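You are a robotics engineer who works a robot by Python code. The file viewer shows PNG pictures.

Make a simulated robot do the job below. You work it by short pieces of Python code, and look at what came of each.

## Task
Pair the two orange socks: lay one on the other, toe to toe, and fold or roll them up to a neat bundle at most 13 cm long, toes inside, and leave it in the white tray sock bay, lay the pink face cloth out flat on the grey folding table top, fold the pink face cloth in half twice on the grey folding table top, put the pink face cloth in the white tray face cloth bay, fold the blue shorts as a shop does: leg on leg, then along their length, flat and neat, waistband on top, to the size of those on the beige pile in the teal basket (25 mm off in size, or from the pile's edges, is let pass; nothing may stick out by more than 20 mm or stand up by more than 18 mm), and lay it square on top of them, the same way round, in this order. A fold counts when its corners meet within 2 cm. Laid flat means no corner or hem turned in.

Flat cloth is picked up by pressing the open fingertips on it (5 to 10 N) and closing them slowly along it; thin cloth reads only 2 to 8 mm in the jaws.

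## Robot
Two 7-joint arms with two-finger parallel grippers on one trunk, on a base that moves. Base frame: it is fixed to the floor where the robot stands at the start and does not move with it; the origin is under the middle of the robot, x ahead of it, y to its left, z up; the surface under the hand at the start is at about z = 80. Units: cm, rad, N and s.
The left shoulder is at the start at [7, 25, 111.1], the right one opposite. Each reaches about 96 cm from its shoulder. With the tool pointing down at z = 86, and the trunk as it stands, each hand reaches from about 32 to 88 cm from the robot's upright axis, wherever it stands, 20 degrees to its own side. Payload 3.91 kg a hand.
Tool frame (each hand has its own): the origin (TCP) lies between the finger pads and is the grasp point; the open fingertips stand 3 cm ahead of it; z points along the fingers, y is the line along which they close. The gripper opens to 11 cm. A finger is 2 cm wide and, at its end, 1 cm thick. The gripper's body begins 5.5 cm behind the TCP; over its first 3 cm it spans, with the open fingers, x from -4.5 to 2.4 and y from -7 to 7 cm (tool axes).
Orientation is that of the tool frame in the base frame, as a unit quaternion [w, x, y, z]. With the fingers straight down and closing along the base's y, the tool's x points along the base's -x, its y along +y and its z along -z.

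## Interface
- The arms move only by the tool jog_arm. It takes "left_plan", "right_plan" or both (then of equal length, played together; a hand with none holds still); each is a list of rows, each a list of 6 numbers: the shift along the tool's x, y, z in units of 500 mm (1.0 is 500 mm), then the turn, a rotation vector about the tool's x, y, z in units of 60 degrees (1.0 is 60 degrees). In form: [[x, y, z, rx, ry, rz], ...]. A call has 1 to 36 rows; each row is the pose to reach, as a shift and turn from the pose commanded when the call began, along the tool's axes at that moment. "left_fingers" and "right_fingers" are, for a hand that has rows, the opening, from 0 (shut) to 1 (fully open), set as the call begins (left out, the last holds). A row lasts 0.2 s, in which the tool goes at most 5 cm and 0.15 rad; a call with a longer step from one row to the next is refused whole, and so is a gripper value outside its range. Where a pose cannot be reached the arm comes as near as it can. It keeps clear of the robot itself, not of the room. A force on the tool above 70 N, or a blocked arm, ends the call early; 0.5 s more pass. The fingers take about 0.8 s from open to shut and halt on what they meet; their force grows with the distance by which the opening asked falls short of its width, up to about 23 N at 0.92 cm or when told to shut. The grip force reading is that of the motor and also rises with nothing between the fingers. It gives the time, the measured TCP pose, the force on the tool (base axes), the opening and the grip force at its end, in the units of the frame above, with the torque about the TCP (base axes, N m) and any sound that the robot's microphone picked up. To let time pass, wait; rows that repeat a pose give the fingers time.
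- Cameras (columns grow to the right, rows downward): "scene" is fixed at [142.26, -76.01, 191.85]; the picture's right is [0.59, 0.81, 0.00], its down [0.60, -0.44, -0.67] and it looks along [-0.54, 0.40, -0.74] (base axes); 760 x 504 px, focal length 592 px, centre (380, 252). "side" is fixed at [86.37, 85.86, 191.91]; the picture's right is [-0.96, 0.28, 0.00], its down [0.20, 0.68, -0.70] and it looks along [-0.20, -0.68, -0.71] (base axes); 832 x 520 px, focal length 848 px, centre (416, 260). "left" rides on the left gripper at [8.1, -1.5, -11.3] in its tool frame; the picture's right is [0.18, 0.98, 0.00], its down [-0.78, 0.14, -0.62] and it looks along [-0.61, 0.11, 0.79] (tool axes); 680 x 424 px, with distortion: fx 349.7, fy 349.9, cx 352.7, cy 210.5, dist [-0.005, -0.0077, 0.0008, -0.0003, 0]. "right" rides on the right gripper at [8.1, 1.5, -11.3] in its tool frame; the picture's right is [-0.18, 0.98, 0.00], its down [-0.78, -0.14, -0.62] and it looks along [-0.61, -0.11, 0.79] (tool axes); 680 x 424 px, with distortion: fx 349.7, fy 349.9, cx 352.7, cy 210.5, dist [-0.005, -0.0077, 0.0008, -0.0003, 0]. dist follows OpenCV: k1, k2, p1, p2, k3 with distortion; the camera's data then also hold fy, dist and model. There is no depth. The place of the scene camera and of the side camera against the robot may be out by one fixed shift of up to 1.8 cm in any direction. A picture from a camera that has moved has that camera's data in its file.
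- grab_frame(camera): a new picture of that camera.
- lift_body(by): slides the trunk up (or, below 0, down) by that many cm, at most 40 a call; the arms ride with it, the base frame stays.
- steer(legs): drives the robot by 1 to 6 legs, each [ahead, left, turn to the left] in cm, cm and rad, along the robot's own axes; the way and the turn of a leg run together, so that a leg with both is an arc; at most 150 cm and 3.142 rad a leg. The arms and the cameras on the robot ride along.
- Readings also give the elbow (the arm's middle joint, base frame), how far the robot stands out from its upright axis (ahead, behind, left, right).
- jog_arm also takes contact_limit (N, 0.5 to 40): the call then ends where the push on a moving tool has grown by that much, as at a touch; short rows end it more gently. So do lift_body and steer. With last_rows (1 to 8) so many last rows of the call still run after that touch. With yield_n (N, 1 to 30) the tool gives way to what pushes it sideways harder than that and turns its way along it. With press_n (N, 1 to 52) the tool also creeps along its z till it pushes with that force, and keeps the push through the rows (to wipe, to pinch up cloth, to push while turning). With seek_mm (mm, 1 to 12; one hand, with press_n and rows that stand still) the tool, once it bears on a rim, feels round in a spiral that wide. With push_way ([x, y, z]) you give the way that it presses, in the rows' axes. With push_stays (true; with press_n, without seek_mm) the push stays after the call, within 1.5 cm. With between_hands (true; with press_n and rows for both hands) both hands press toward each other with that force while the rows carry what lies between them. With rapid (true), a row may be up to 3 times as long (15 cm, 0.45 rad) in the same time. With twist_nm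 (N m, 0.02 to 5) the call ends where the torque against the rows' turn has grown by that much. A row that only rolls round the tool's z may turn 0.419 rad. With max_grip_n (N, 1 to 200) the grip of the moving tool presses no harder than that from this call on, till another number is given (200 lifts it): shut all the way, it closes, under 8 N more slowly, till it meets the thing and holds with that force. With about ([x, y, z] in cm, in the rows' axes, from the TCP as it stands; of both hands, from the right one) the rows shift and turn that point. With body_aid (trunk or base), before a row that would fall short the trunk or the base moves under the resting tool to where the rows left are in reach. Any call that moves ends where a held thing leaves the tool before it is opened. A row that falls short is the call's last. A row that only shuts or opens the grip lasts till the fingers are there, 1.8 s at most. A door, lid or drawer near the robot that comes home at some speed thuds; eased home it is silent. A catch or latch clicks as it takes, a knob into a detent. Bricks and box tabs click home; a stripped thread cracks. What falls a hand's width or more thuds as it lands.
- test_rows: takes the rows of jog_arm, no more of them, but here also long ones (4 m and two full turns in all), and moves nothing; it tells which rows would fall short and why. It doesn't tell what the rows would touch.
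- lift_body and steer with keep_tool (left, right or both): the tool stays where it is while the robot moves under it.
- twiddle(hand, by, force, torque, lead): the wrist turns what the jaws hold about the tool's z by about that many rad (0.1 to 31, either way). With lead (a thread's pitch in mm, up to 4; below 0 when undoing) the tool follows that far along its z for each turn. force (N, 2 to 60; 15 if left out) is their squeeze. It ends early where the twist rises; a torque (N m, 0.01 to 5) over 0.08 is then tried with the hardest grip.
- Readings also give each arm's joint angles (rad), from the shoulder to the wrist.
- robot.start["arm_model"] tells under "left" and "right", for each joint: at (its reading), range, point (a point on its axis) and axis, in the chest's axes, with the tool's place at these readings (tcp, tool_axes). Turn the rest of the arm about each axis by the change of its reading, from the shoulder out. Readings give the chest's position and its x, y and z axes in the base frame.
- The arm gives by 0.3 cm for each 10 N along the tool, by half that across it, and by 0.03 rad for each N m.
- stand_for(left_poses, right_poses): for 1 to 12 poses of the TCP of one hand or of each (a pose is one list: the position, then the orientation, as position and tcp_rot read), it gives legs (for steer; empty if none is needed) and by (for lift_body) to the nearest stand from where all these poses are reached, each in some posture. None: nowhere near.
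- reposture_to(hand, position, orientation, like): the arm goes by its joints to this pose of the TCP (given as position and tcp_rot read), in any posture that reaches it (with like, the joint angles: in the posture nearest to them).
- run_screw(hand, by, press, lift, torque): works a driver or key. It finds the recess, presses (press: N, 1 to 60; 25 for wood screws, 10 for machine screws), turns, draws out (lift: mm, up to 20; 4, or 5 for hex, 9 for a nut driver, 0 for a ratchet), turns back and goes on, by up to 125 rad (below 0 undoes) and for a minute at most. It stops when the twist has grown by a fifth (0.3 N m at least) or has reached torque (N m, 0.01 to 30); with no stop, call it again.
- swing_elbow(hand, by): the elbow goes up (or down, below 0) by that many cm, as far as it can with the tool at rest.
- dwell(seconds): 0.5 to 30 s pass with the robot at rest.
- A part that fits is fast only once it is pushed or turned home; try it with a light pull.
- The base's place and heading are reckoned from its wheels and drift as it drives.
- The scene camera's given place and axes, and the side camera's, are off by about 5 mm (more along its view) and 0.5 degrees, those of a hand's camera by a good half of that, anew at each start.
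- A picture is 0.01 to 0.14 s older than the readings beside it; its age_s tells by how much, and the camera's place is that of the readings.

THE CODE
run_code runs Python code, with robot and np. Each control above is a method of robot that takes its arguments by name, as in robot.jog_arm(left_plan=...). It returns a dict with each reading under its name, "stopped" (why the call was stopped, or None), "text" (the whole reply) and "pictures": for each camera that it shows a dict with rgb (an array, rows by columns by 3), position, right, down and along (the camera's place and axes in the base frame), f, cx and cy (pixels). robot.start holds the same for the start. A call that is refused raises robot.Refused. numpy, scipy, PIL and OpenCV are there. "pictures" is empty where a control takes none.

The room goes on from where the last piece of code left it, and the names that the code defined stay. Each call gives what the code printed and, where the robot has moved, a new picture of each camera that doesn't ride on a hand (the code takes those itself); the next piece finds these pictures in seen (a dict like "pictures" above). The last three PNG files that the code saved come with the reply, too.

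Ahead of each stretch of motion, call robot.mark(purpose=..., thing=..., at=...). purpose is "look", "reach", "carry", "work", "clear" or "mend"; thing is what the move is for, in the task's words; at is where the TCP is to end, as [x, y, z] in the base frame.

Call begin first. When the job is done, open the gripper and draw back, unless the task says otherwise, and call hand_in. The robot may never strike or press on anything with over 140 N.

Request:
begin()

```text
The code runs in /workdir/runs/start0.
clock: 0.0
left_position: [56.97, 5.12, 117.19]
left_tcp_rot: [-0.002, 0.004, 1.0, 0.002]
left_wrist_force: [0.0, 0.0, 0.0]
left_wrist_torque: [0.0, 0.0, 0.0]
left_grip_width: 11.0
left_grasp_force: 0.0
left_joint angles: [2.121, 0.37, -1.681, 1.503, 2.075, -1.702, 1.129]
left_elbow: [39.49, 37.61, 130.78]
right_position: [57.93, -36.38, 115.73]
right_tcp_rot: [0.0, -0.004, 1.0, 0.001]
right_wrist_force: [0.0, 0.0, 0.0]
right_wrist_torque: [0.0, 0.0, 0.0]
right_grip_width: 11.0
right_grasp_force: 0.1
right_joint angles: [2.374, 0.895, -2.096, 1.587, -1.101, 1.698, -2.56]
right_elbow: [26.0, -55.2, 129.31]
trunk travel left (down, up): [-54.6, 39.4]
robot x, y, heading: [-0.1, -0.26, 0.001]
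stands out: [63.0, 29.0, 45.0, 64.0]
chest position: [0.44, -0.15, 111.09]
chest axes: [[1.0, 0.0, -0.0039], [0.0, 1.0, 0.001], [0.0039, -0.001, 1.0]]
at 0 s; pictures: scene, side
```

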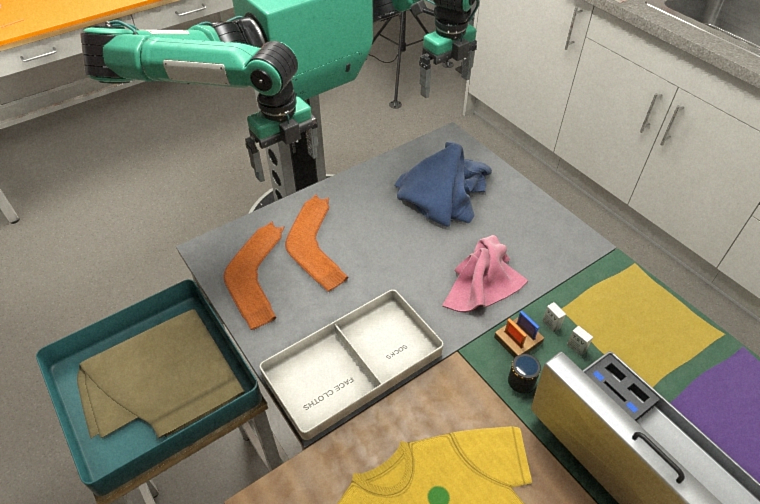

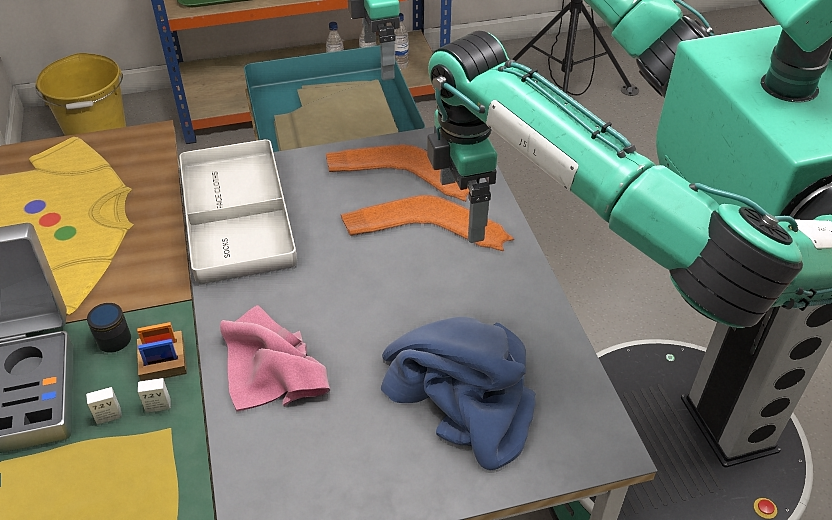

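```python
import numpy as np, cv2, json
from PIL import Image
print(robot.start.keys())
for k,v in robot.start['pictures'].items():
    print(k,{a:(b if a!='rgb' else b.shape) for a,b in v.items()})
print(robot.start['arm_model'])
fl=robot.grab_frame(camera='left'); fr=robot.grab_frame(camera='right')
print(fl.keys())
for f in (fl,fr):
    for k,v in f['pictures'].items():
        print(k,{a:(b if a!='rgb' else b.shape) for a,b in v.items()})
Image.fromarray(fl['pictures']['left']['rgb']).save('l.png')
Image.fromarray(fr['pictures']['right']['rgb']).save('r.png')
import os; print(os.getcwd(), os.listdir('.'))
```

```text
dict_keys(['stopped', 'text', 'clock', 'left_position', 'left_tcp_rot', 'left_wrist_force', 'left_wrist_torque', 'left_grip_width', 'left_grasp_force', 'left_joint angles', 'left_elbow', 'right_position', 'right_tcp_rot', 'right_wrist_force', 'right_wrist_torque', 'right_grip_width', 'right_grasp_force', 'right_joint angles', 'right_elbow', 'trunk travel left (down, up)', 'robot x, y, heading', 'stands out', 'chest position', 'chest axes', 'pictures', 'arm_model'])
scene {'position': array([142.26, -76.01, 191.85]), 'right': array([0.5932, 0.8051, 0.    ]), 'down': array([ 0.5963, -0.4394, -0.6718]), 'along': array([-0.5408,  0.3985, -0.7407]), 'f': 592.4, 'cx': 380.0, 'cy': 252.0, 'age_s': 0.104, 'rgb': (504, 760, 3)}
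right {'position': array([ 49.81, -35.07, 127.05]), 'right': array([0.1708, 0.9853, 0.001 ]), 'down': array([ 0.7751, -0.135 ,  0.6172]), 'along': array([ 0.6083, -0.1046, -0.7868]), 'f': 349.7, 'cx': 352.7, 'cy': 210.5, 'fy': 349.9, 'dist': array([-0.005 , -0.0077,  0.0008, -0.0003,  0.    ]), 'model': 'radial', 'age_s': 0.022, 'rgb': (424, 680, 3)}
left {'position': array([ 48.89,   3.74, 128.57]), 'right': array([-0.1701,  0.9854,  0.0046]), 'down': array([0.7786, 0.1316, 0.6135]), 'along': array([ 0.604 ,  0.108 , -0.7897]), 'f': 349.7, 'cx': 352.7, 'cy': 210.5, 'fy': 349.9, 'dist': array([-0.005 , -0.0077,  0.0008, -0.0003,  0.    ]), 'model': 'radial', 'age_s': 0.043, 'rgb': (424, 680, 3)}
side {'position': array([ 86.37,  85.86, 191.91]), 'right': array([-0.9605,  0.2784,  0.    ]), 'down': array([ 0.1977,  0.6821, -0.704 ]), 'along': array([-0.196 , -0.6762, -0.7102]), 'f': 847.6, 'cx': 416.0, 'cy': 260.0, 'age_s': 0.044, 'rgb': (520, 832, 3)}
{'left': {'at': [2.1211, 0.37053, -1.68145, 1.50186, 2.07572, -1.70222, 1.1287], 'range': [[-1.15192, 2.96706], [-0.40143, 2.56563], [-2.56563, 2.56563], [0.03491, 2.51327], [-2.86234, 2.86234], [-2.00713, 2.00713], [-3.00197, 3.00197]], 'point': [[6.56, 17.56, 0.04], [6.56, 25.12, 0.03], [16.08, 29.47, 5.92], [39.0, 37.77, 19.83], [45.47, 27.97, 22.34], [55.99, 5.35, 25.61], [56.0, 5.36, 20.11]], 'axis': [[0.0, -1.0, 0.001], [-0.5263, 0.0009, 0.8503], [-0.7926, -0.3626, -0.4902], [0.4891, 0.102, -0.8662], [-0.4178, 0.8992, -0.1301], [-0.9067, -0.4217, -0.0032], [-0.0025, -0.0022, 1.0]], 'slides': [False, False, False, False, False, False, False], 'tcp': [56.03, 5.39, 6.61], 'tool_axes': [[-1.0, 0.0067, -0.0025], [0.0067, 1.0, 0.0022], [0.0025, 0.0022, -1.0]]}, 'right': {'at': [2.37295, 0.89588, -2.09631, 1.58598, -1.10078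, 1.69786, -2.56005], 'range': [[-1.15192, 2.96706], [-0.40143, 2.56563], [-2.56563, 2.56563], [0.03491, 2.51327], [-2.86234, 2.86234], [-2.00713, 2.00713], [-3.00197, 3.00197]], 'point': [[6.56, -17.32, 0.08], [6.56, -24.88, 0.09], [11.76, -34.25, 5.51], [25.53, -55.01, 18.43], [36.16, -50.02, 20.91], [56.86, -36.12, 24.25], [56.91, -36.12, 18.75]], 'axis': [[0.0, -1.0, 0.001], [0.7216, -0.0007, -0.6923], [0.4326, -0.7803, 0.4517], [-0.3531, 0.3143, 0.8812], [0.8229, 0.5524, 0.1327], [-0.5568, 0.8307, -0.0055], [0.008, -0.0012, -1.0]], 'slides': [False, False, False, False, False, False, False], 'tcp': [57.02, -36.14, 5.25], 'tool_axes': [[-0.9999, -0.009, -0.008], [-0.009, 1.0, -0.0013], [0.008, -0.0012, -1.0]]}}
dict_keys(['stopped', 'text', 'taken', 'pictures'])
left {'position': array([ 48.89,   3.74, 128.57]), 'right': array([-0.1701,  0.9854,  0.0046]), 'down': array([0.7786, 0.1316, 0.6135]), 'along': array([ 0.604 ,  0.108 , -0.7897]), 'f': 349.7, 'cx': 352.7, 'cy': 210.5, 'fy': 349.9, 'dist': array([-0.005 , -0.0077,  0.0008, -0.0003,  0.    ]), 'model': 'radial', 'age_s': 0.043, 'rgb': (424, 680, 3)}
right {'position': array([ 49.81, -35.07, 127.05]), 'right': array([0.1708, 0.9853, 0.001 ]), 'down': array([ 0.7751, -0.135 ,  0.6172]), 'along': array([ 0.6083, -0.1046, -0.7868]), 'f': 349.7, 'cx': 352.7, 'cy': 210.5, 'fy': 349.9, 'dist': array([-0.005 , -0.0077,  0.0008, -0.0003,  0.    ]), 'model': 'radial', 'age_s': 0.022, 'rgb': (424, 680, 3)}
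/workdir/runs/start0 ['now.json', '.link', 'r.png', '.new', '.mark', '.shown', 'l.png', 'printed.txt', 'pics']
at 0 s; pictures: l.png, r.png
```

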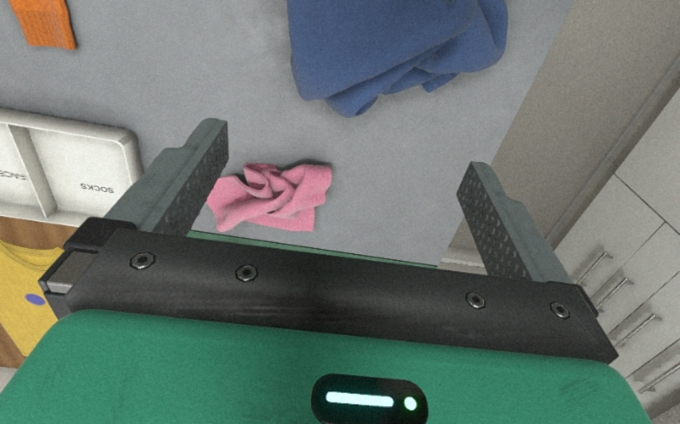

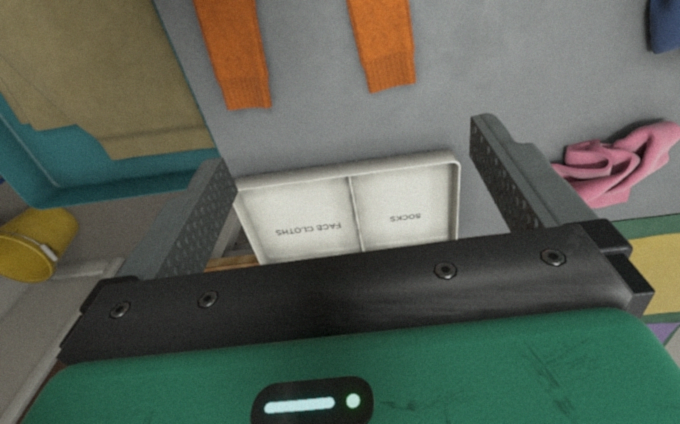

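```python
from scipy.spatial.transform import Rotation as Rot
def proj(cam,P):
    P=np.asarray(P,float); d=P-cam['position']
    x=d@cam['right']; y=d@cam['down']; z=d@cam['along']
    z=np.where(z<1e-3,1e-3,z)
    a=x/z;b=y/z
    if 'dist' in cam:
        k1,k2,p1,p2,k3=cam['dist']; r2=np.minimum(a*a+b*b,4)
        s=1+k1*r2+k2*r2*r2+k3*r2**3
        a,b=a*s+2*p1*a*b+p2*(r2+2*a*a), b*s+p1*(r2+2*b*b)+2*p2*a*b
    return np.stack([cam['cx']+cam['f']*a, cam['cy']+cam.get('fy',cam['f'])*b],-1)
def ray(cam,u,v):
    if 'dist' in cam:
        K=np.array([[cam['f'],0,cam['cx']],[0,cam['fy'],cam['cy']],[0,0,1]])
        a,b=cv2.undistortPoints(np.array([[[u,v]]],float),K,np.array(cam['dist']))[0,0]
    else:
        a=(u-cam['cx'])/cam['f']; b=(v-cam['cy'])/cam['f']
    d=cam['right']*a+cam['down']*b+cam['along']
    return d/np.linalg.norm(d)
def hit(cam,u,v,z=80):
    d=ray(cam,u,v); return cam['position']+d*(z-cam['position'][2])/d[2]
def tri(obs):
    A=np.zeros((3,3));b=np.zeros(3)
    for cam,u,v in obs:
        d=ray(cam,u,v); M=np.eye(3)-np.outer(d,d); A+=M; b+=M@cam['position']
    p=np.linalg.solve(A,b)
    return p,[round(float(np.linalg.norm(np.cross(p-c['position'],ray(c,u,v)))),2) for c,u,v in obs]
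def ortho(cam,xr,yr,z=80,s=10,grid=5,lab=True):
    # picture: up = +x, left = +y
    xs=xr[1]-(np.arange(int((xr[1]-xr[0])*s))+.5)/s
    ys=yr[1]-(np.arange(int((yr[1]-yr[0])*s))+.5)/s
    X,Y=np.meshgrid(xs,ys,indexing='ij')
    uv=proj(cam,np.stack([X,Y,np.full_like(X,z)],-1)).astype(np.float32)
    im=cv2.remap(np.ascontiguousarray(cam['rgb']),uv[...,0],uv[...,1],cv2.INTER_CUBIC)
    if grid:
        ov=im.copy()
        for x in np.arange(np.ceil(xr[0]/grid)*grid,xr[1],grid):
            r=int(round((xr[1]-x)*s)); cv2.line(ov,(0,r),(im.shape[1],r),(255,255,255),1)
        for y in np.arange(np.ceil(yr[0]/grid)*grid,yr[1],grid):
            c=int(round((yr[1]-y)*s)); cv2.line(ov,(c,0),(c,im.shape[0]),(255,255,255),1)
        im=cv2.addWeighted(ov,.25,im,.75,0)
        if lab:
            for x in np.arange(np.ceil(xr[0]/grid)*grid,xr[1],grid):
                r=int(round((xr[1]-x)*s)); cv2.putText(im,'%g'%x,(2,r-2),0,.4,(255,255,0),1,cv2.LINE_AA)
            for y in np.arange(np.ceil(yr[0]/grid)*grid,yr[1],grid):
                c=int(round((yr[1]-y)*s)); cv2.putText(im,'%g'%y,(c+2,12),0,.4,(255,255,0),1,cv2.LINE_AA)
    return im
def save(im,n): Image.fromarray(im).save(n)
def crop(cam,u0,v0,u1,v1,k=4):
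    im=cv2.resize(cam['rgb'][v0:v1,u0:u1],None,fx=k,fy=k,interpolation=cv2.INTER_CUBIC)
    st=10 if k>=4 else 20
    for u in range((u0//st+1)*st,u1,st):
        c=int((u-u0+.5)*k); cv2.line(im,(c,0),(c,6),(255,255,0),1)
        if u%(2*st)==0: cv2.putText(im,str(u),(c-12,18),0,.4,(255,255,0),1,cv2.LINE_AA)
    for v in range((v0//st+1)*st,v1,st):
        c=int((v-v0+.5)*k); cv2.line(im,(0,c),(6,c),(255,255,0),1)
        if v%(2*st)==0: cv2.putText(im,str(v),(8,c+4),0,.4,(255,255,0),1,cv2.LINE_AA)
    return im
S0=robot.start['pictures']
save(ortho(S0['scene'],(25,110),(-95,55),s=8),'a.png')
save(ortho(S0['side'],(25,110),(-95,55),s=8),'b.png')
save(np.vstack([ortho(S0['left'],(45,100),(-95,55),s=8),ortho(S0['right'],(45,100),(-95,55),s=8)]),'c.png')
```

```text
at 0 s; pictures: a.png, b.png, c.png
```

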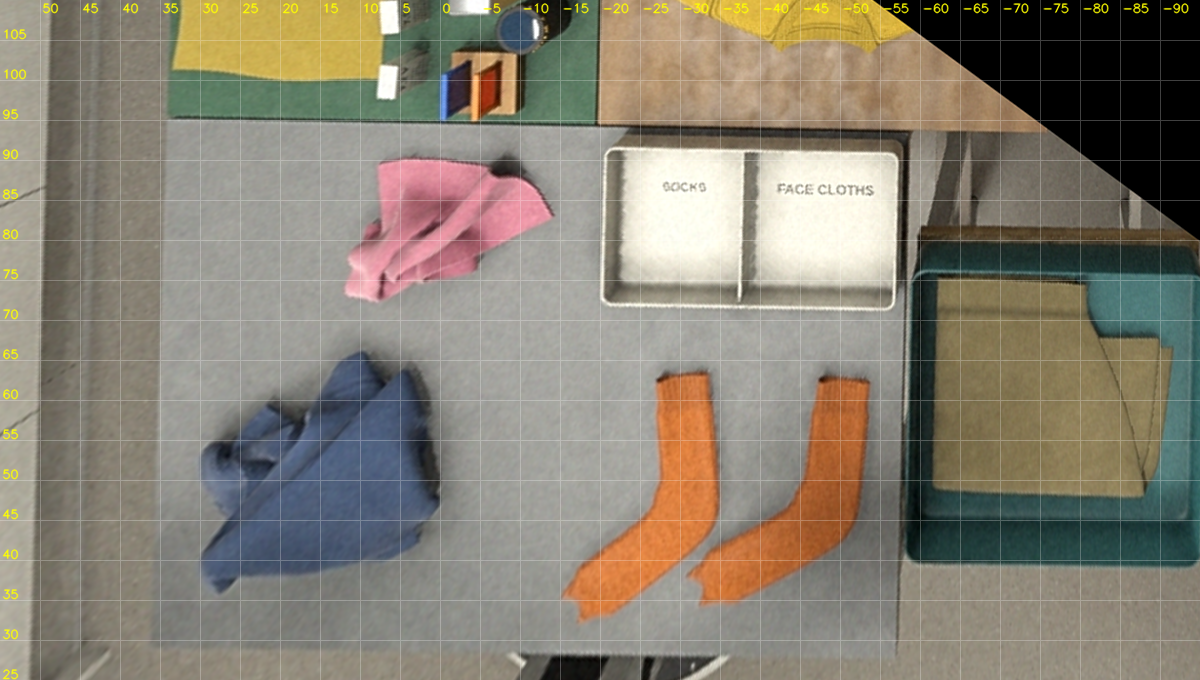

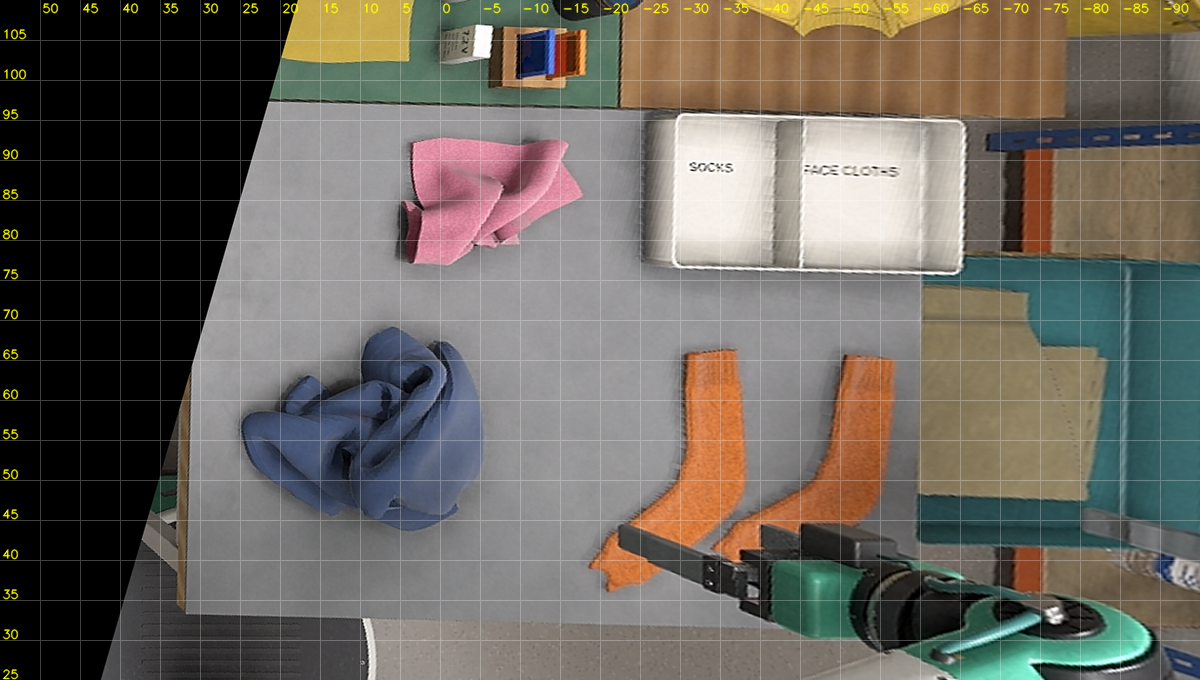

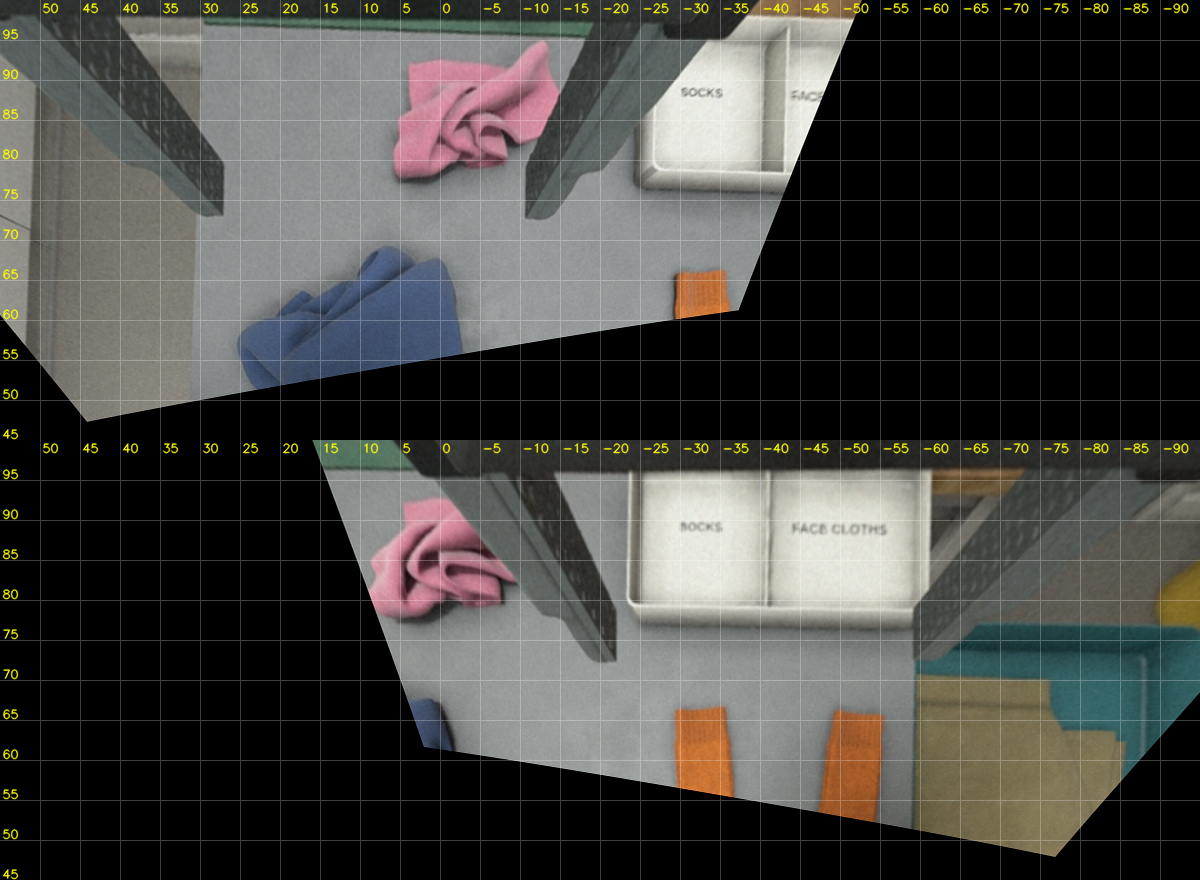

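```python
save(crop(S0['scene'],170,90,470,450,3),'a.png')
save(crop(S0['side'],170,0,560,320,3),'b.png')
save(np.vstack([crop(S0['right'],0,0,680,260,2),crop(S0['left'],0,0,680,260,2)]),'c.png')
```

```text
at 0 s; pictures: a.png, b.png, c.png
```

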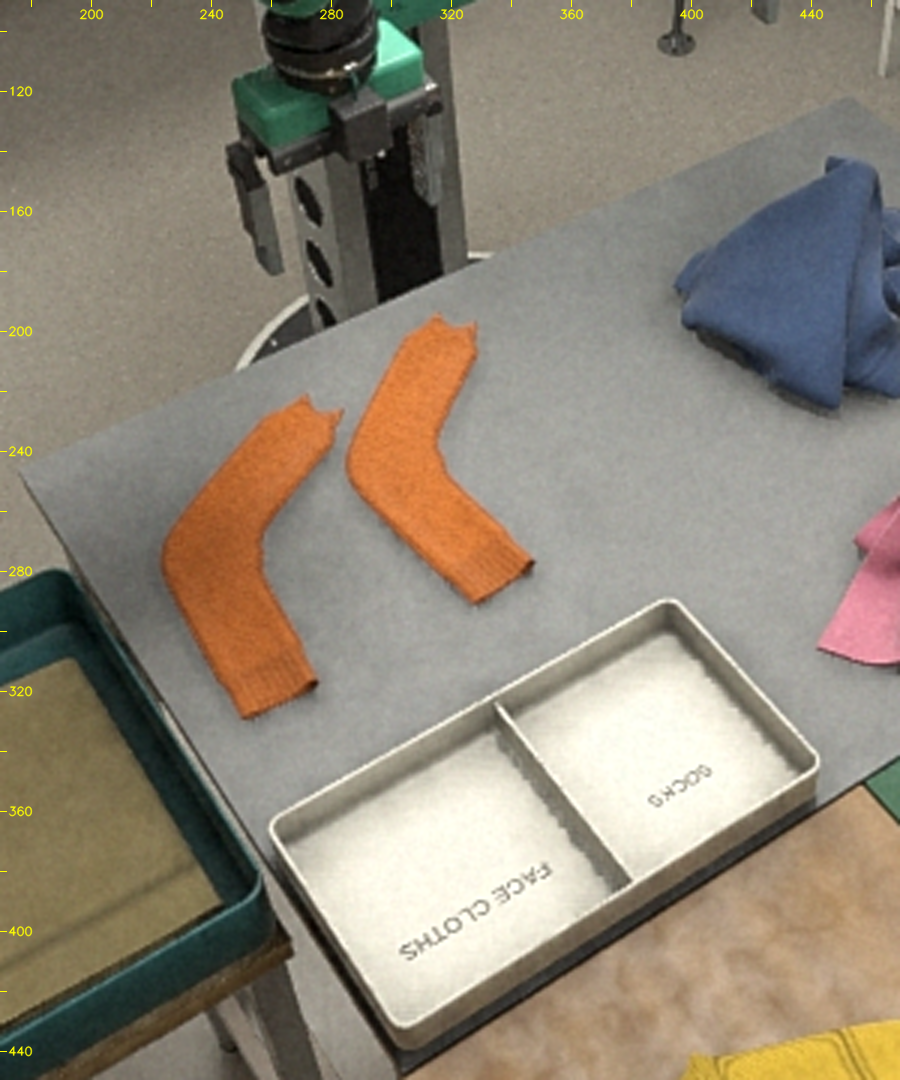

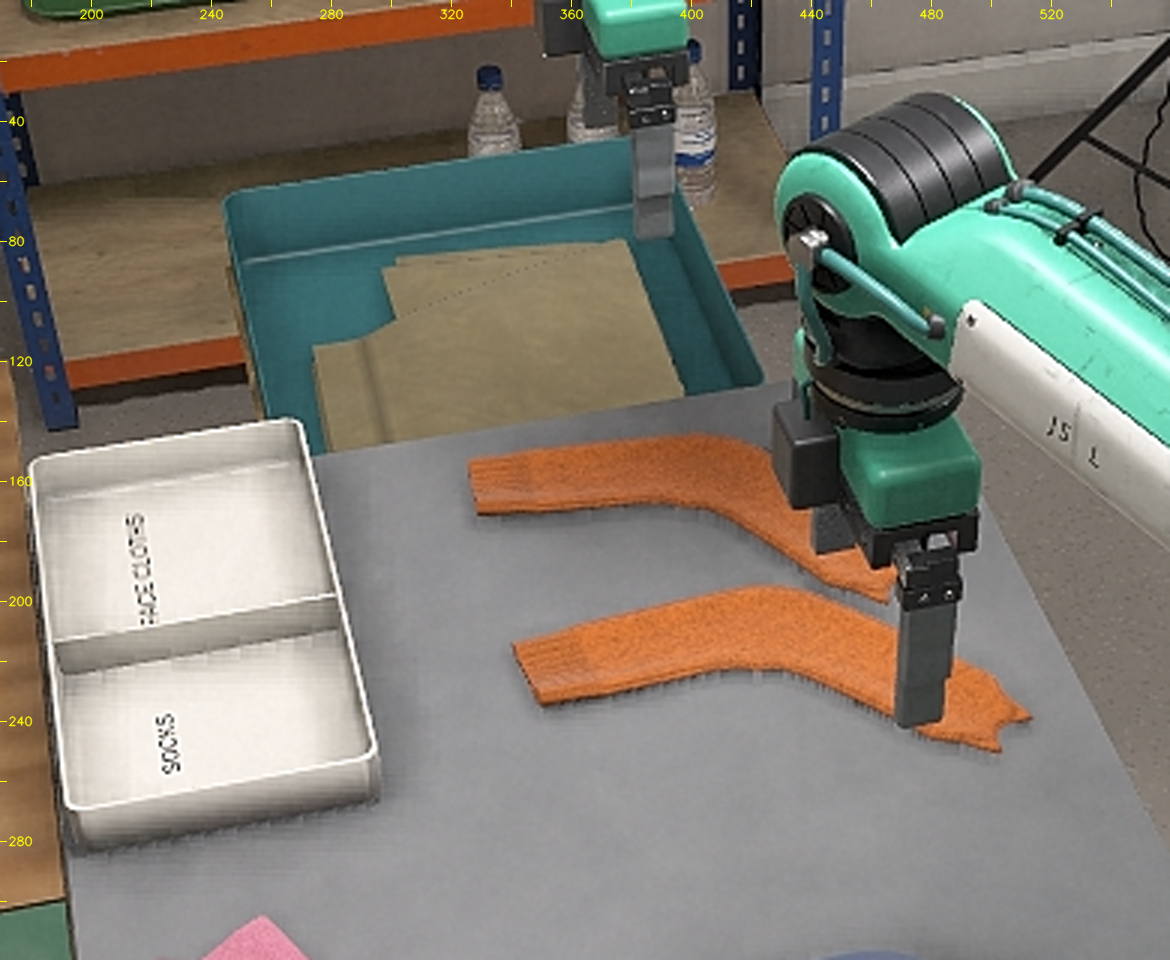

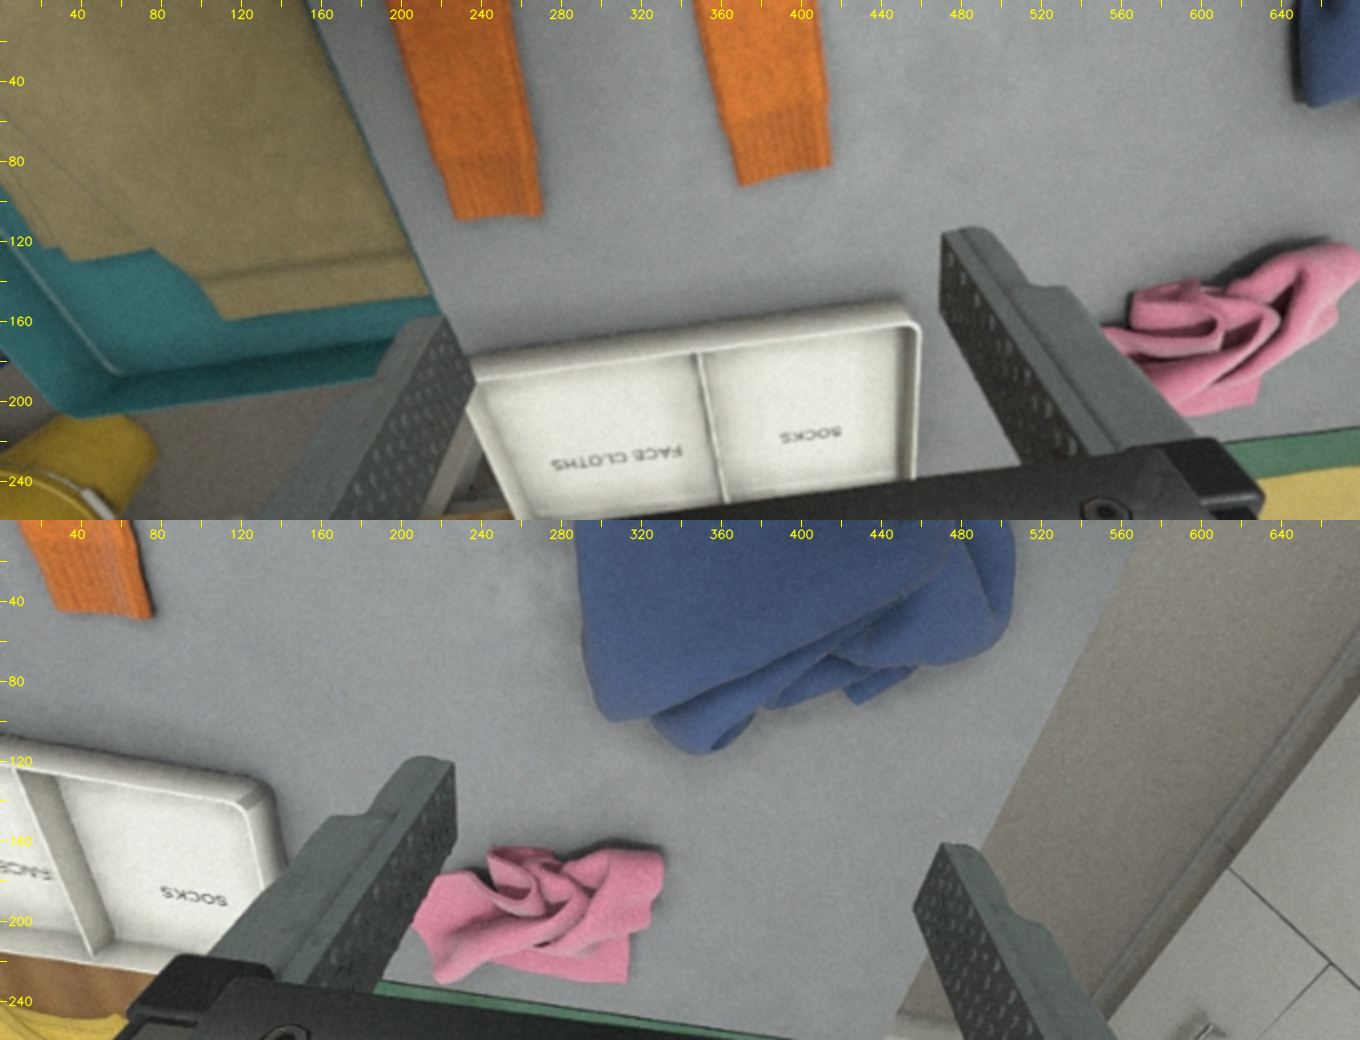

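```python
from scipy.optimize import least_squares
def px(p,u0,v0,k): return (u0+(p[0]+.5)/k-.5, v0+(p[1]+.5)/k-.5)
sc=lambda p:px(p,170,90,3); sd=lambda p:px(p,170,0,3); hh=lambda p:px(p,0,0,2)
OBS={
'Bl':dict(scene=sc((535,564)),side=sd((541,702)),right=hh((831,165)),left=hh((152,97))),
'Br':dict(scene=sc((476,602)),side=sd((513,645)),right=hh((741,185)),left=hh((58,91))),
'Al':dict(scene=sc((318,682)),side=sd((477,513)),right=hh((542,215))),
'Ar':dict(scene=sc((245,717)),side=sd((469,461)),right=hh((456,220))),
'socks':dict(scene=sc((680,786)),side=sd((168,744)),right=hh((810,435)),left=hh((194,376))),
'face':dict(scene=sc((476,911)),right=hh((617,458))),
'divn':dict(scene=sc((497,705)),side=sd((337,596)),right=hh((698,353)),left=hh((17,249))),
'divf':dict(scene=sc((631,884)),side=sd((52,641)),left=hh((95,433))),
'toe1':dict(scene=sc((437,315)),side=sd((1032,716))),
'toe2':dict(scene=sc((476,323)),side=sd((1001,750))),
'junc':dict(scene=sc((864,785)),side=sd((67,900))),
'pile1':dict(side=sd((313,346)),right=hh((225,319))),
}
for n,o in OBS.items():
    hs=[(S0[c],*o[c]) for c in o if c in('left','right')]
    fs=[(S0[c],*o[c]) for c in o if c in('scene','side')]
    print(n, 'hand',(np.round(tri(hs)[0],1),tri(hs)[1]) if len(hs)>1 else None,'fixed',(np.round(tri(fs)[0],1),tri(fs)[1]) if len(fs)>1 else None)
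def toolR(q): return Rot.from_quat([q[1],q[2],q[3],q[0]]).as_matrix()
# fingertip predictions
for h in ('left','right'):
    R=toolR(robot.start[h+'_tcp_rot']);p=np.array(robot.start[h+'_position'])
    for sy in(1,-1):
        t=p+R@np.array([0,sy*6.0,3])
        print(h,sy,np.round(t,1),np.round(proj(S0['scene'],t),1),np.round(proj(S0['side'],t),1),np.round(proj(S0[h],t),1))
save(crop(S0['scene'],380,0,560,330,4),'a.png')
save(crop(S0['side'],190,280,680,520,3),'b.png')
save(crop(S0['scene'],20,260,290,504,4),'c.png')
```

```text
Bl hand (array([ 65.9, -29.5,  80.3]), [0.25, 0.25]) fixed (array([ 65.6, -28.4,  83. ]), [0.63, 0.63])
Br hand (array([ 66.4, -35.5,  80.2]), [0.13, 0.13]) fixed (array([ 66.1, -34.3,  82.9]), [0.69, 0.69])
Al hand None fixed (array([ 65.5, -48. ,  82.9]), [0.72, 0.72])
Ar hand None fixed (array([ 64.9, -53.9,  82.7]), [0.66, 0.66])
socks hand (array([ 88.6, -32.7,  80.2]), [0.31, 0.31]) fixed (array([ 88.5, -31.5,  82.5]), [0.54, 0.54])
face hand None fixed None
divn hand (array([ 77.2, -40.4,  82.7]), [0.3, 0.3]) fixed (array([ 76.4, -39.2,  85.2]), [0.5, 0.5])
divf hand None fixed (array([ 94.2, -39.9,  85.2]), [0.65, 0.65])
toe1 hand None fixed (array([ 36.4, -19.1,  82.9]), [0.84, 0.84])
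toe2 hand None fixed (array([ 39.3, -16.8,  82.8]), [0.82, 0.82])
junc hand None fixed (array([ 95.9, -20.5,  82. ]), [0.4, 0.4])
pile1 hand None fixed None
left 1 [ 57.   11.1 114.2] [463.9  93.7] [472.3 244.2] [472.4 179.4]
left -1 [ 56.9  -0.9 114.2] [423.7 111.4] [445.4 187.4] [220.  139.5]
right 1 [ 57.9 -30.4 112.7] [315.6 168.7] [385.8  83.8] [486.1 139.1]
right -1 [ 58.  -42.4 112.7] [264.6 192.2] [367.9  47. ] [233.2 179.1]
at 0 s; pictures: a.png, b.png, c.png
```

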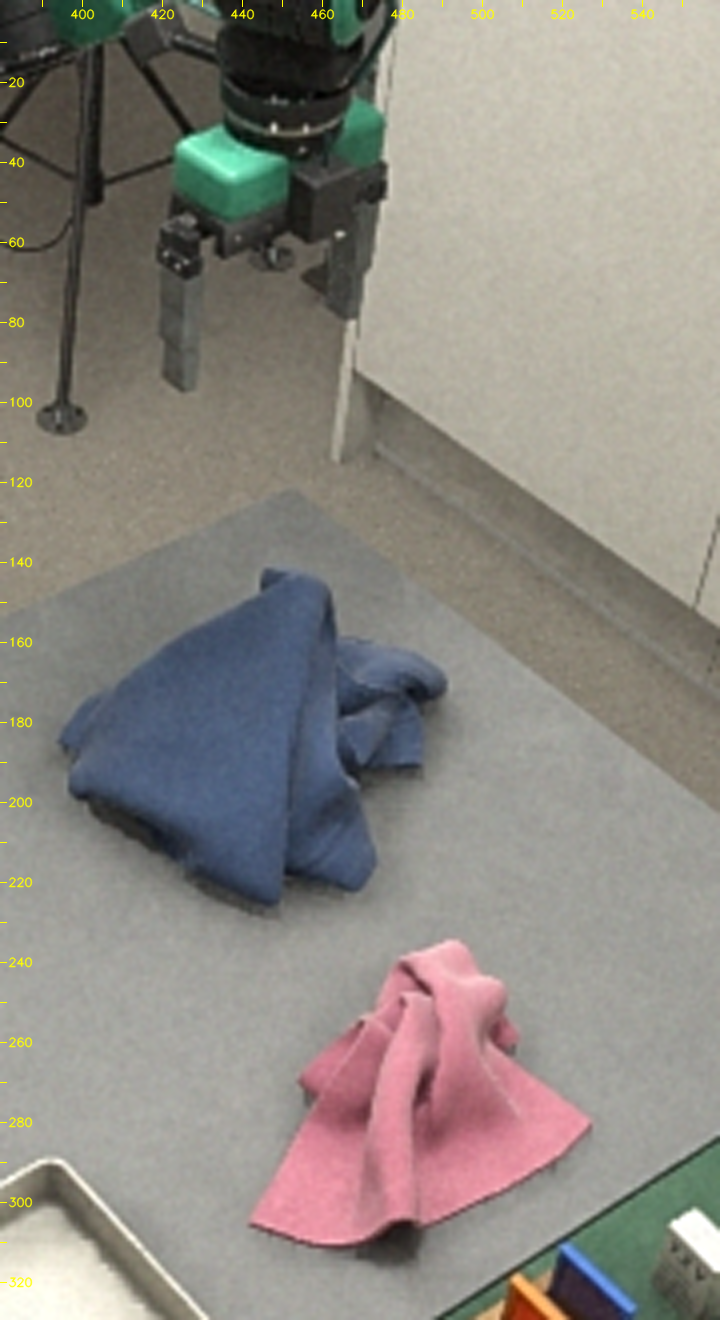

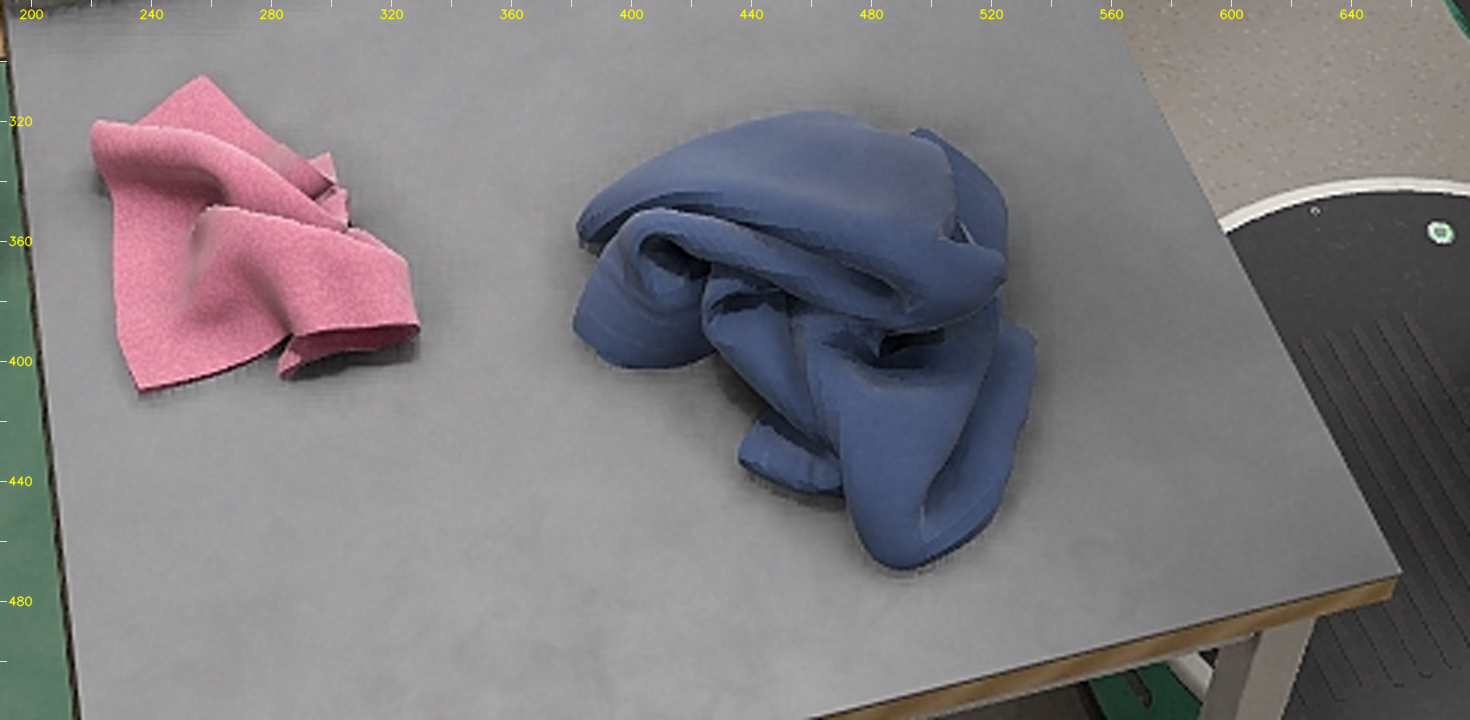

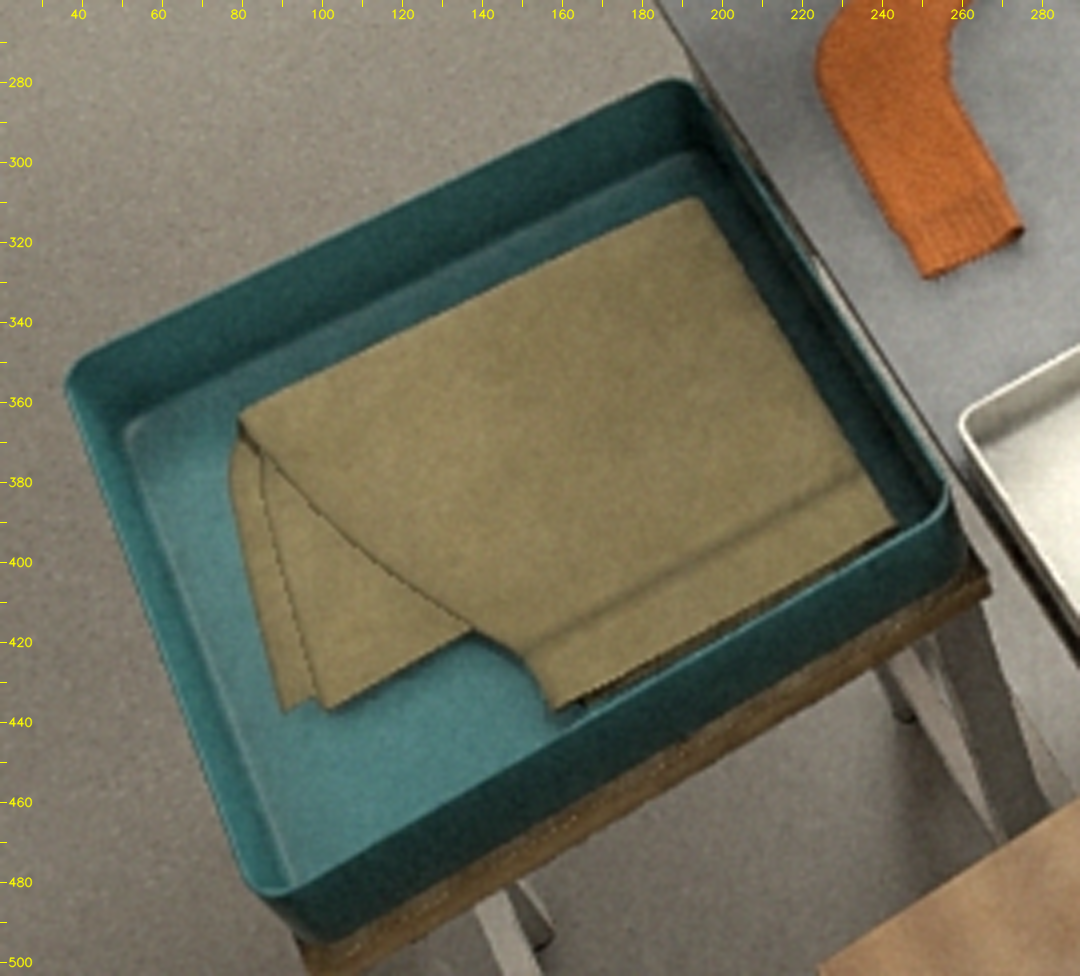

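```python
sc2=lambda p:px(p,380,0,4); sd2=lambda p:px(p,190,280,3); sc3=lambda p:px(p,20,260,4)
OBS['pinkL']=dict(scene=sc2((592,1124)),side=sd2((139,391)),left=hh((627,461)),right=hh((1256,403)))
OBS['pinkR']=dict(scene=sc2((249,1223)),side=sd2((203,74)))
OBS['tabc']=dict(scene=sc2((292,487)),side=sd2((1402,572)))
OBS['pile1']['scene']=sc3((555,708))
OBS['pile2']=dict(scene=sc3((240,415)),side=sd((625,240)))
OBS['pile3']=dict(scene=sc3((331,709)),side=sd((383,268)),right=hh((72,262)))
OBS['blue1']=dict(scene=sc2((422,766)),side=sd2((738,460)),left=hh((858,184)))
ZP={'Bl':80.4,'Br':80.4,'Al':80.4,'Ar':80.4,'toe1':80.3,'toe2':80.3,'junc':80,'tabc':80,'pinkL':80.25,'pinkR':80.25,'socks':80.3,'face':80.3}
def tip(st,h,sy,dx=0,dy=6.0):
    R=toolR(st[h+'_tcp_rot']);p=np.array(st[h+'_position']); return p+R@np.array([dx,sy*dy,3])
FT=[('scene',tip(robot.start,'left',-1,0,6.3),sc2((181,388))),('scene',tip(robot.start,'right',-1,0,6.3),sc((273,273))),
    ('side',tip(robot.start,'left',1,0,6.5),sd((920,726))),('side',tip(robot.start,'right',1,0,6.5),sd((655,236)))]
names=list(OBS); cams=['scene','side','left','right']
def adj(cam,d):
    c=dict(cam); R=Rot.from_rotvec(d[3:6]).as_matrix()
    c['position']=cam['position']+d[:3]
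    for k in('right','down','along'): c[k]=R@cam[k]
    return c
def unpack(x):
    sh=x[24:27]
    C={c:adj(S0[c],x[6*i:6*i+6]+(np.r_[sh,0,0,0] if i<2 else 0)) for i,c in enumerate(cams)}
    return C,x[27:].reshape(-1,3),x[-0]
def res(x):
    C,P,_=unpack(x[:-1]); dz=x[-1]; r=[]
    for n,p in zip(names,P):
        for c,uv in OBS[n].items(): r+=list((proj(C[c],p)-uv)/0.7)
        if n in ZP: r.append((p[2]-ZP[n]-dz)/0.15)
    for c,p,uv in FT: r+=list((proj(C[c],p)-uv)/2.0)
    for i in range(4):
        r+=list(x[6*i:6*i+3]/(0.6 if i<2 else 0.35)); r+=list(x[6*i+3:6*i+6]/(0.008 if i<2 else 0.006))
    r+=list(x[24:27]/1.1); r.append(dz/0.3)
    return np.array(r)
P0=[tri([(S0[c],*o[c]) for c in o])[0] for o in OBS.values()]
sol=least_squares(res,np.r_[np.zeros(27),np.ravel(P0),0],loss='soft_l1')
C0,P,_=unpack(sol.x[:-1]); print('dz',sol.x[-1]); print(np.round(sol.x[:24].reshape(4,6),3),sol.x[24:27])
for n,p in zip(names,P): print(n,np.round(p,2),{c:np.round(proj(C0[c],p)-uv,1).tolist() for c,uv in OBS[n].items()})
for c,p,uv in FT: print(c,np.round(proj(C0[c],p)-uv,1))
def fix(cam,name):
    c=dict(cam)
    for k in('position','right','down','along'): c[k]=C0[name][k]
    return c
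save(ortho(C0['scene'],(25,110),(-95,55),s=8),'a.png')
save(ortho(C0['side'],(25,110),(-95,55),s=8),'b.png')
```

```text
dz -0.026877955785892547
[[ 0.012  0.138 -0.327 -0.007 -0.007 -0.   ]
 [ 0.041 -0.224  0.019 -0.001  0.003  0.001]
 [-0.066  0.236  0.261 -0.003 -0.005  0.003]
 [ 0.026  0.054 -0.376  0.001 -0.003 -0.004]] [ 0.18093437 -0.26084677 -1.57746959]
Bl [ 66.08 -29.5   80.45] {'scene': [0.0, -0.1], 'side': [0.1, 0.6], 'right': [-0.3, -0.5], 'left': [-0.1, 0.7]}
Br [ 66.53 -35.46  80.42] {'scene': [-0.3, 0.3], 'side': [0.3, -0.2], 'right': [0.1, 0.6], 'left': [0.3, -0.4]}
Al [ 66.04 -49.12  80.47] {'scene': [0.3, 0.6], 'side': [0.1, -0.0], 'right': [-0.0, -0.2]}
Ar [ 65.38 -55.03  80.39] {'scene': [-0.1, 0.2], 'side': [-0.0, -0.2], 'right': [0.2, -0.1]}
socks [ 89.03 -32.72  80.19] {'scene': [-0.5, -0.0], 'side': [0.2, -0.5], 'right': [0.1, 0.2], 'left': [0.5, 0.2]}
face [ 88.65 -49.78  80.18] {'scene': [0.1, -0.3], 'right': [-0.2, 0.3]}
divn [ 77.23 -40.27  83.07] {'scene': [0.2, 0.1], 'side': [-1.8, -0.0], 'right': [0.5, -0.3], 'left': [-0.4, -0.3]}
divf [ 94.63 -40.97  82.8 ] {'scene': [0.5, 0.4], 'side': [1.4, 0.3], 'left': [-0.4, 0.4]}
toe1 [ 36.74 -20.18  80.26] {'scene': [-0.0, -0.1], 'side': [-0.0, -0.0]}
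toe2 [ 39.66 -17.89  80.24] {'scene': [-0.0, -0.2], 'side': [-0.1, -0.0]}
junc [ 96.48 -21.59  79.79] {'scene': [-0.1, -1.2], 'side': [-0.6, -0.2]}
pile1 [ 72.73 -81.75  73.11] {'side': [0.2, 0.2], 'right': [-0.4, 0.1], 'scene': [0.5, 0.1]}
pinkL [92.05  4.27 80.29] {'scene': [-0.2, -0.0], 'side': [-0.1, 0.1], 'left': [0.3, -0.2], 'right': [-0.2, 0.2]}
pinkR [ 85.54 -16.8   80.26] {'scene': [-0.1, 0.1], 'side': [0.0, 0.1]}
tabc [33.82 31.76 79.96] {'scene': [0.4, 0.3], 'side': [0.1, -0.2]}
pile2 [ 45.65 -89.31  73.27] {'scene': [0.0, 0.0], 'side': [0.0, -0.0]}
pile3 [ 65.52 -91.28  72.9 ] {'scene': [-0.7, -0.3], 'side': [-0.1, 0.0], 'right': [0.4, -0.0]}
blue1 [63.54 17.22 80.91] {'scene': [0.0, -0.1], 'side': [-0.1, 0.0], 'left': [-0.0, -0.0]}
scene [-1.4  0.8]
scene [ 1.6 -1.9]
side [-0.2  0. ]
side [0.2 1.6]
at 0 s; pictures: a.png, b.png
```

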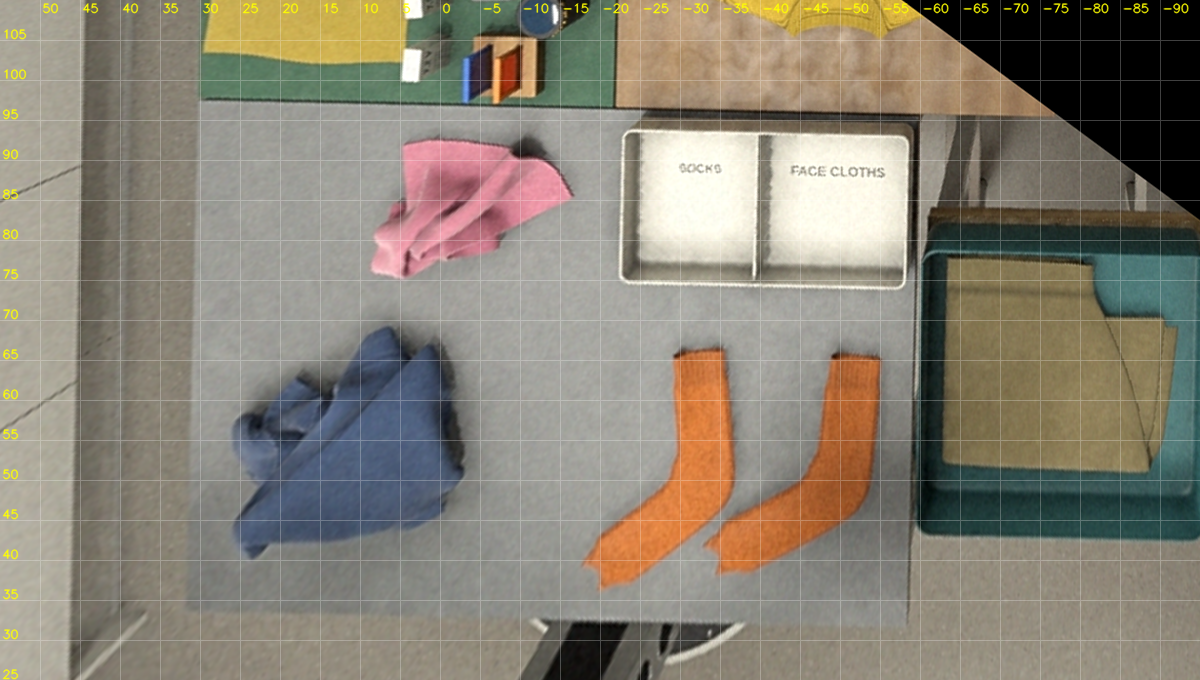

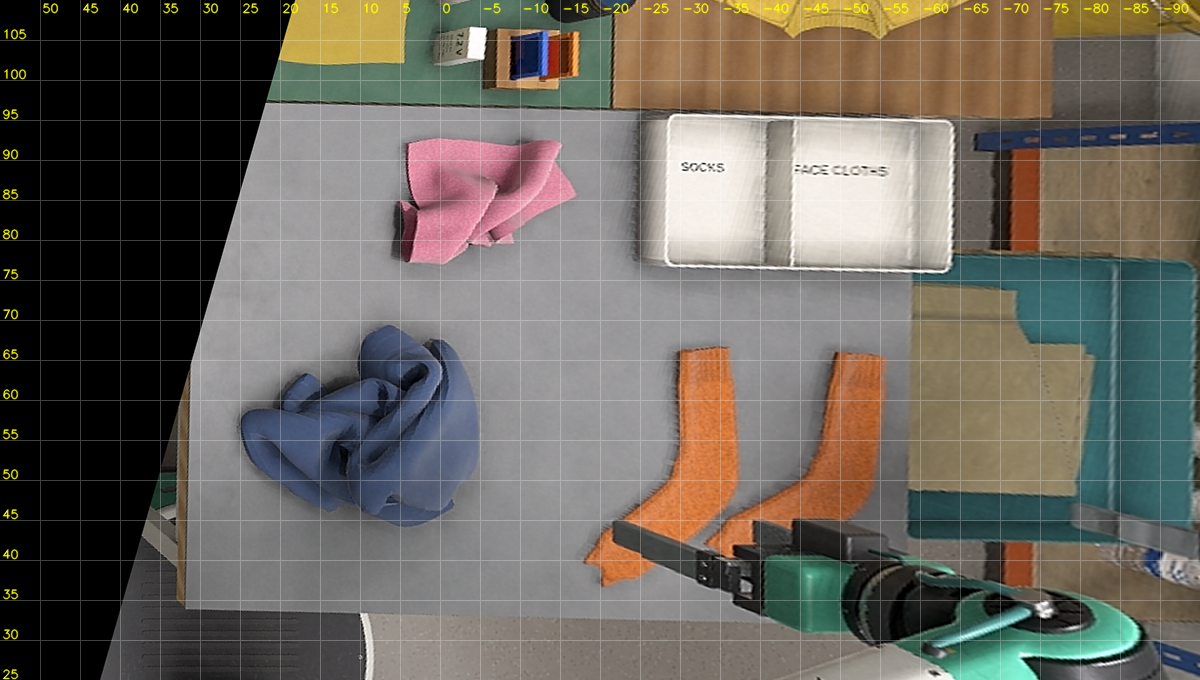

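```python
save(np.hstack([ortho(C0['scene'],(32,72),(-60,-14),z=80.4,s=16,grid=2),ortho(C0['side'],(32,72),(-60,-14),z=80.4,s=16,grid=2)]),'a.png')
save(np.hstack([ortho(C0['scene'],(36,84),(-102,-56),z=73.1,s=14,grid=2),ortho(C0['side'],(36,84),(-102,-56),z=73.1,s=14,grid=2)]),'b.png')
for n,p in dict(a=(240,415),b=(698,198),c=(897,523),d=(555,708),e=(526,657),f=(473,628),g=(331,709),h=(284,712),i=(228,480)).items():
    print(n,np.round(hit(C0['scene'],*sc3(p),73.1),1))
print(tri([(C0['scene'],*sc3((270,890))),(C0['side'],*sd((228,197)))]))
```

```text
a [ 45.5 -89.3  73.1]
b [ 46.9 -62.   73.1]
c [ 73.7 -62.6  73.1]
d [ 72.6 -81.8  73.1]
e [ 69.1 -81.9  73.1]
f [ 65.8 -83.6  73.1]
g [ 65.8 -91.2  73.1]
h [ 64.5 -93.2  73.1]
i [ 49.3 -91.2  73.1]
(array([ 76.62802676, -95.75585508,  78.78373979]), [0.02, 0.02])
at 0 s; pictures: a.png, b.png
```

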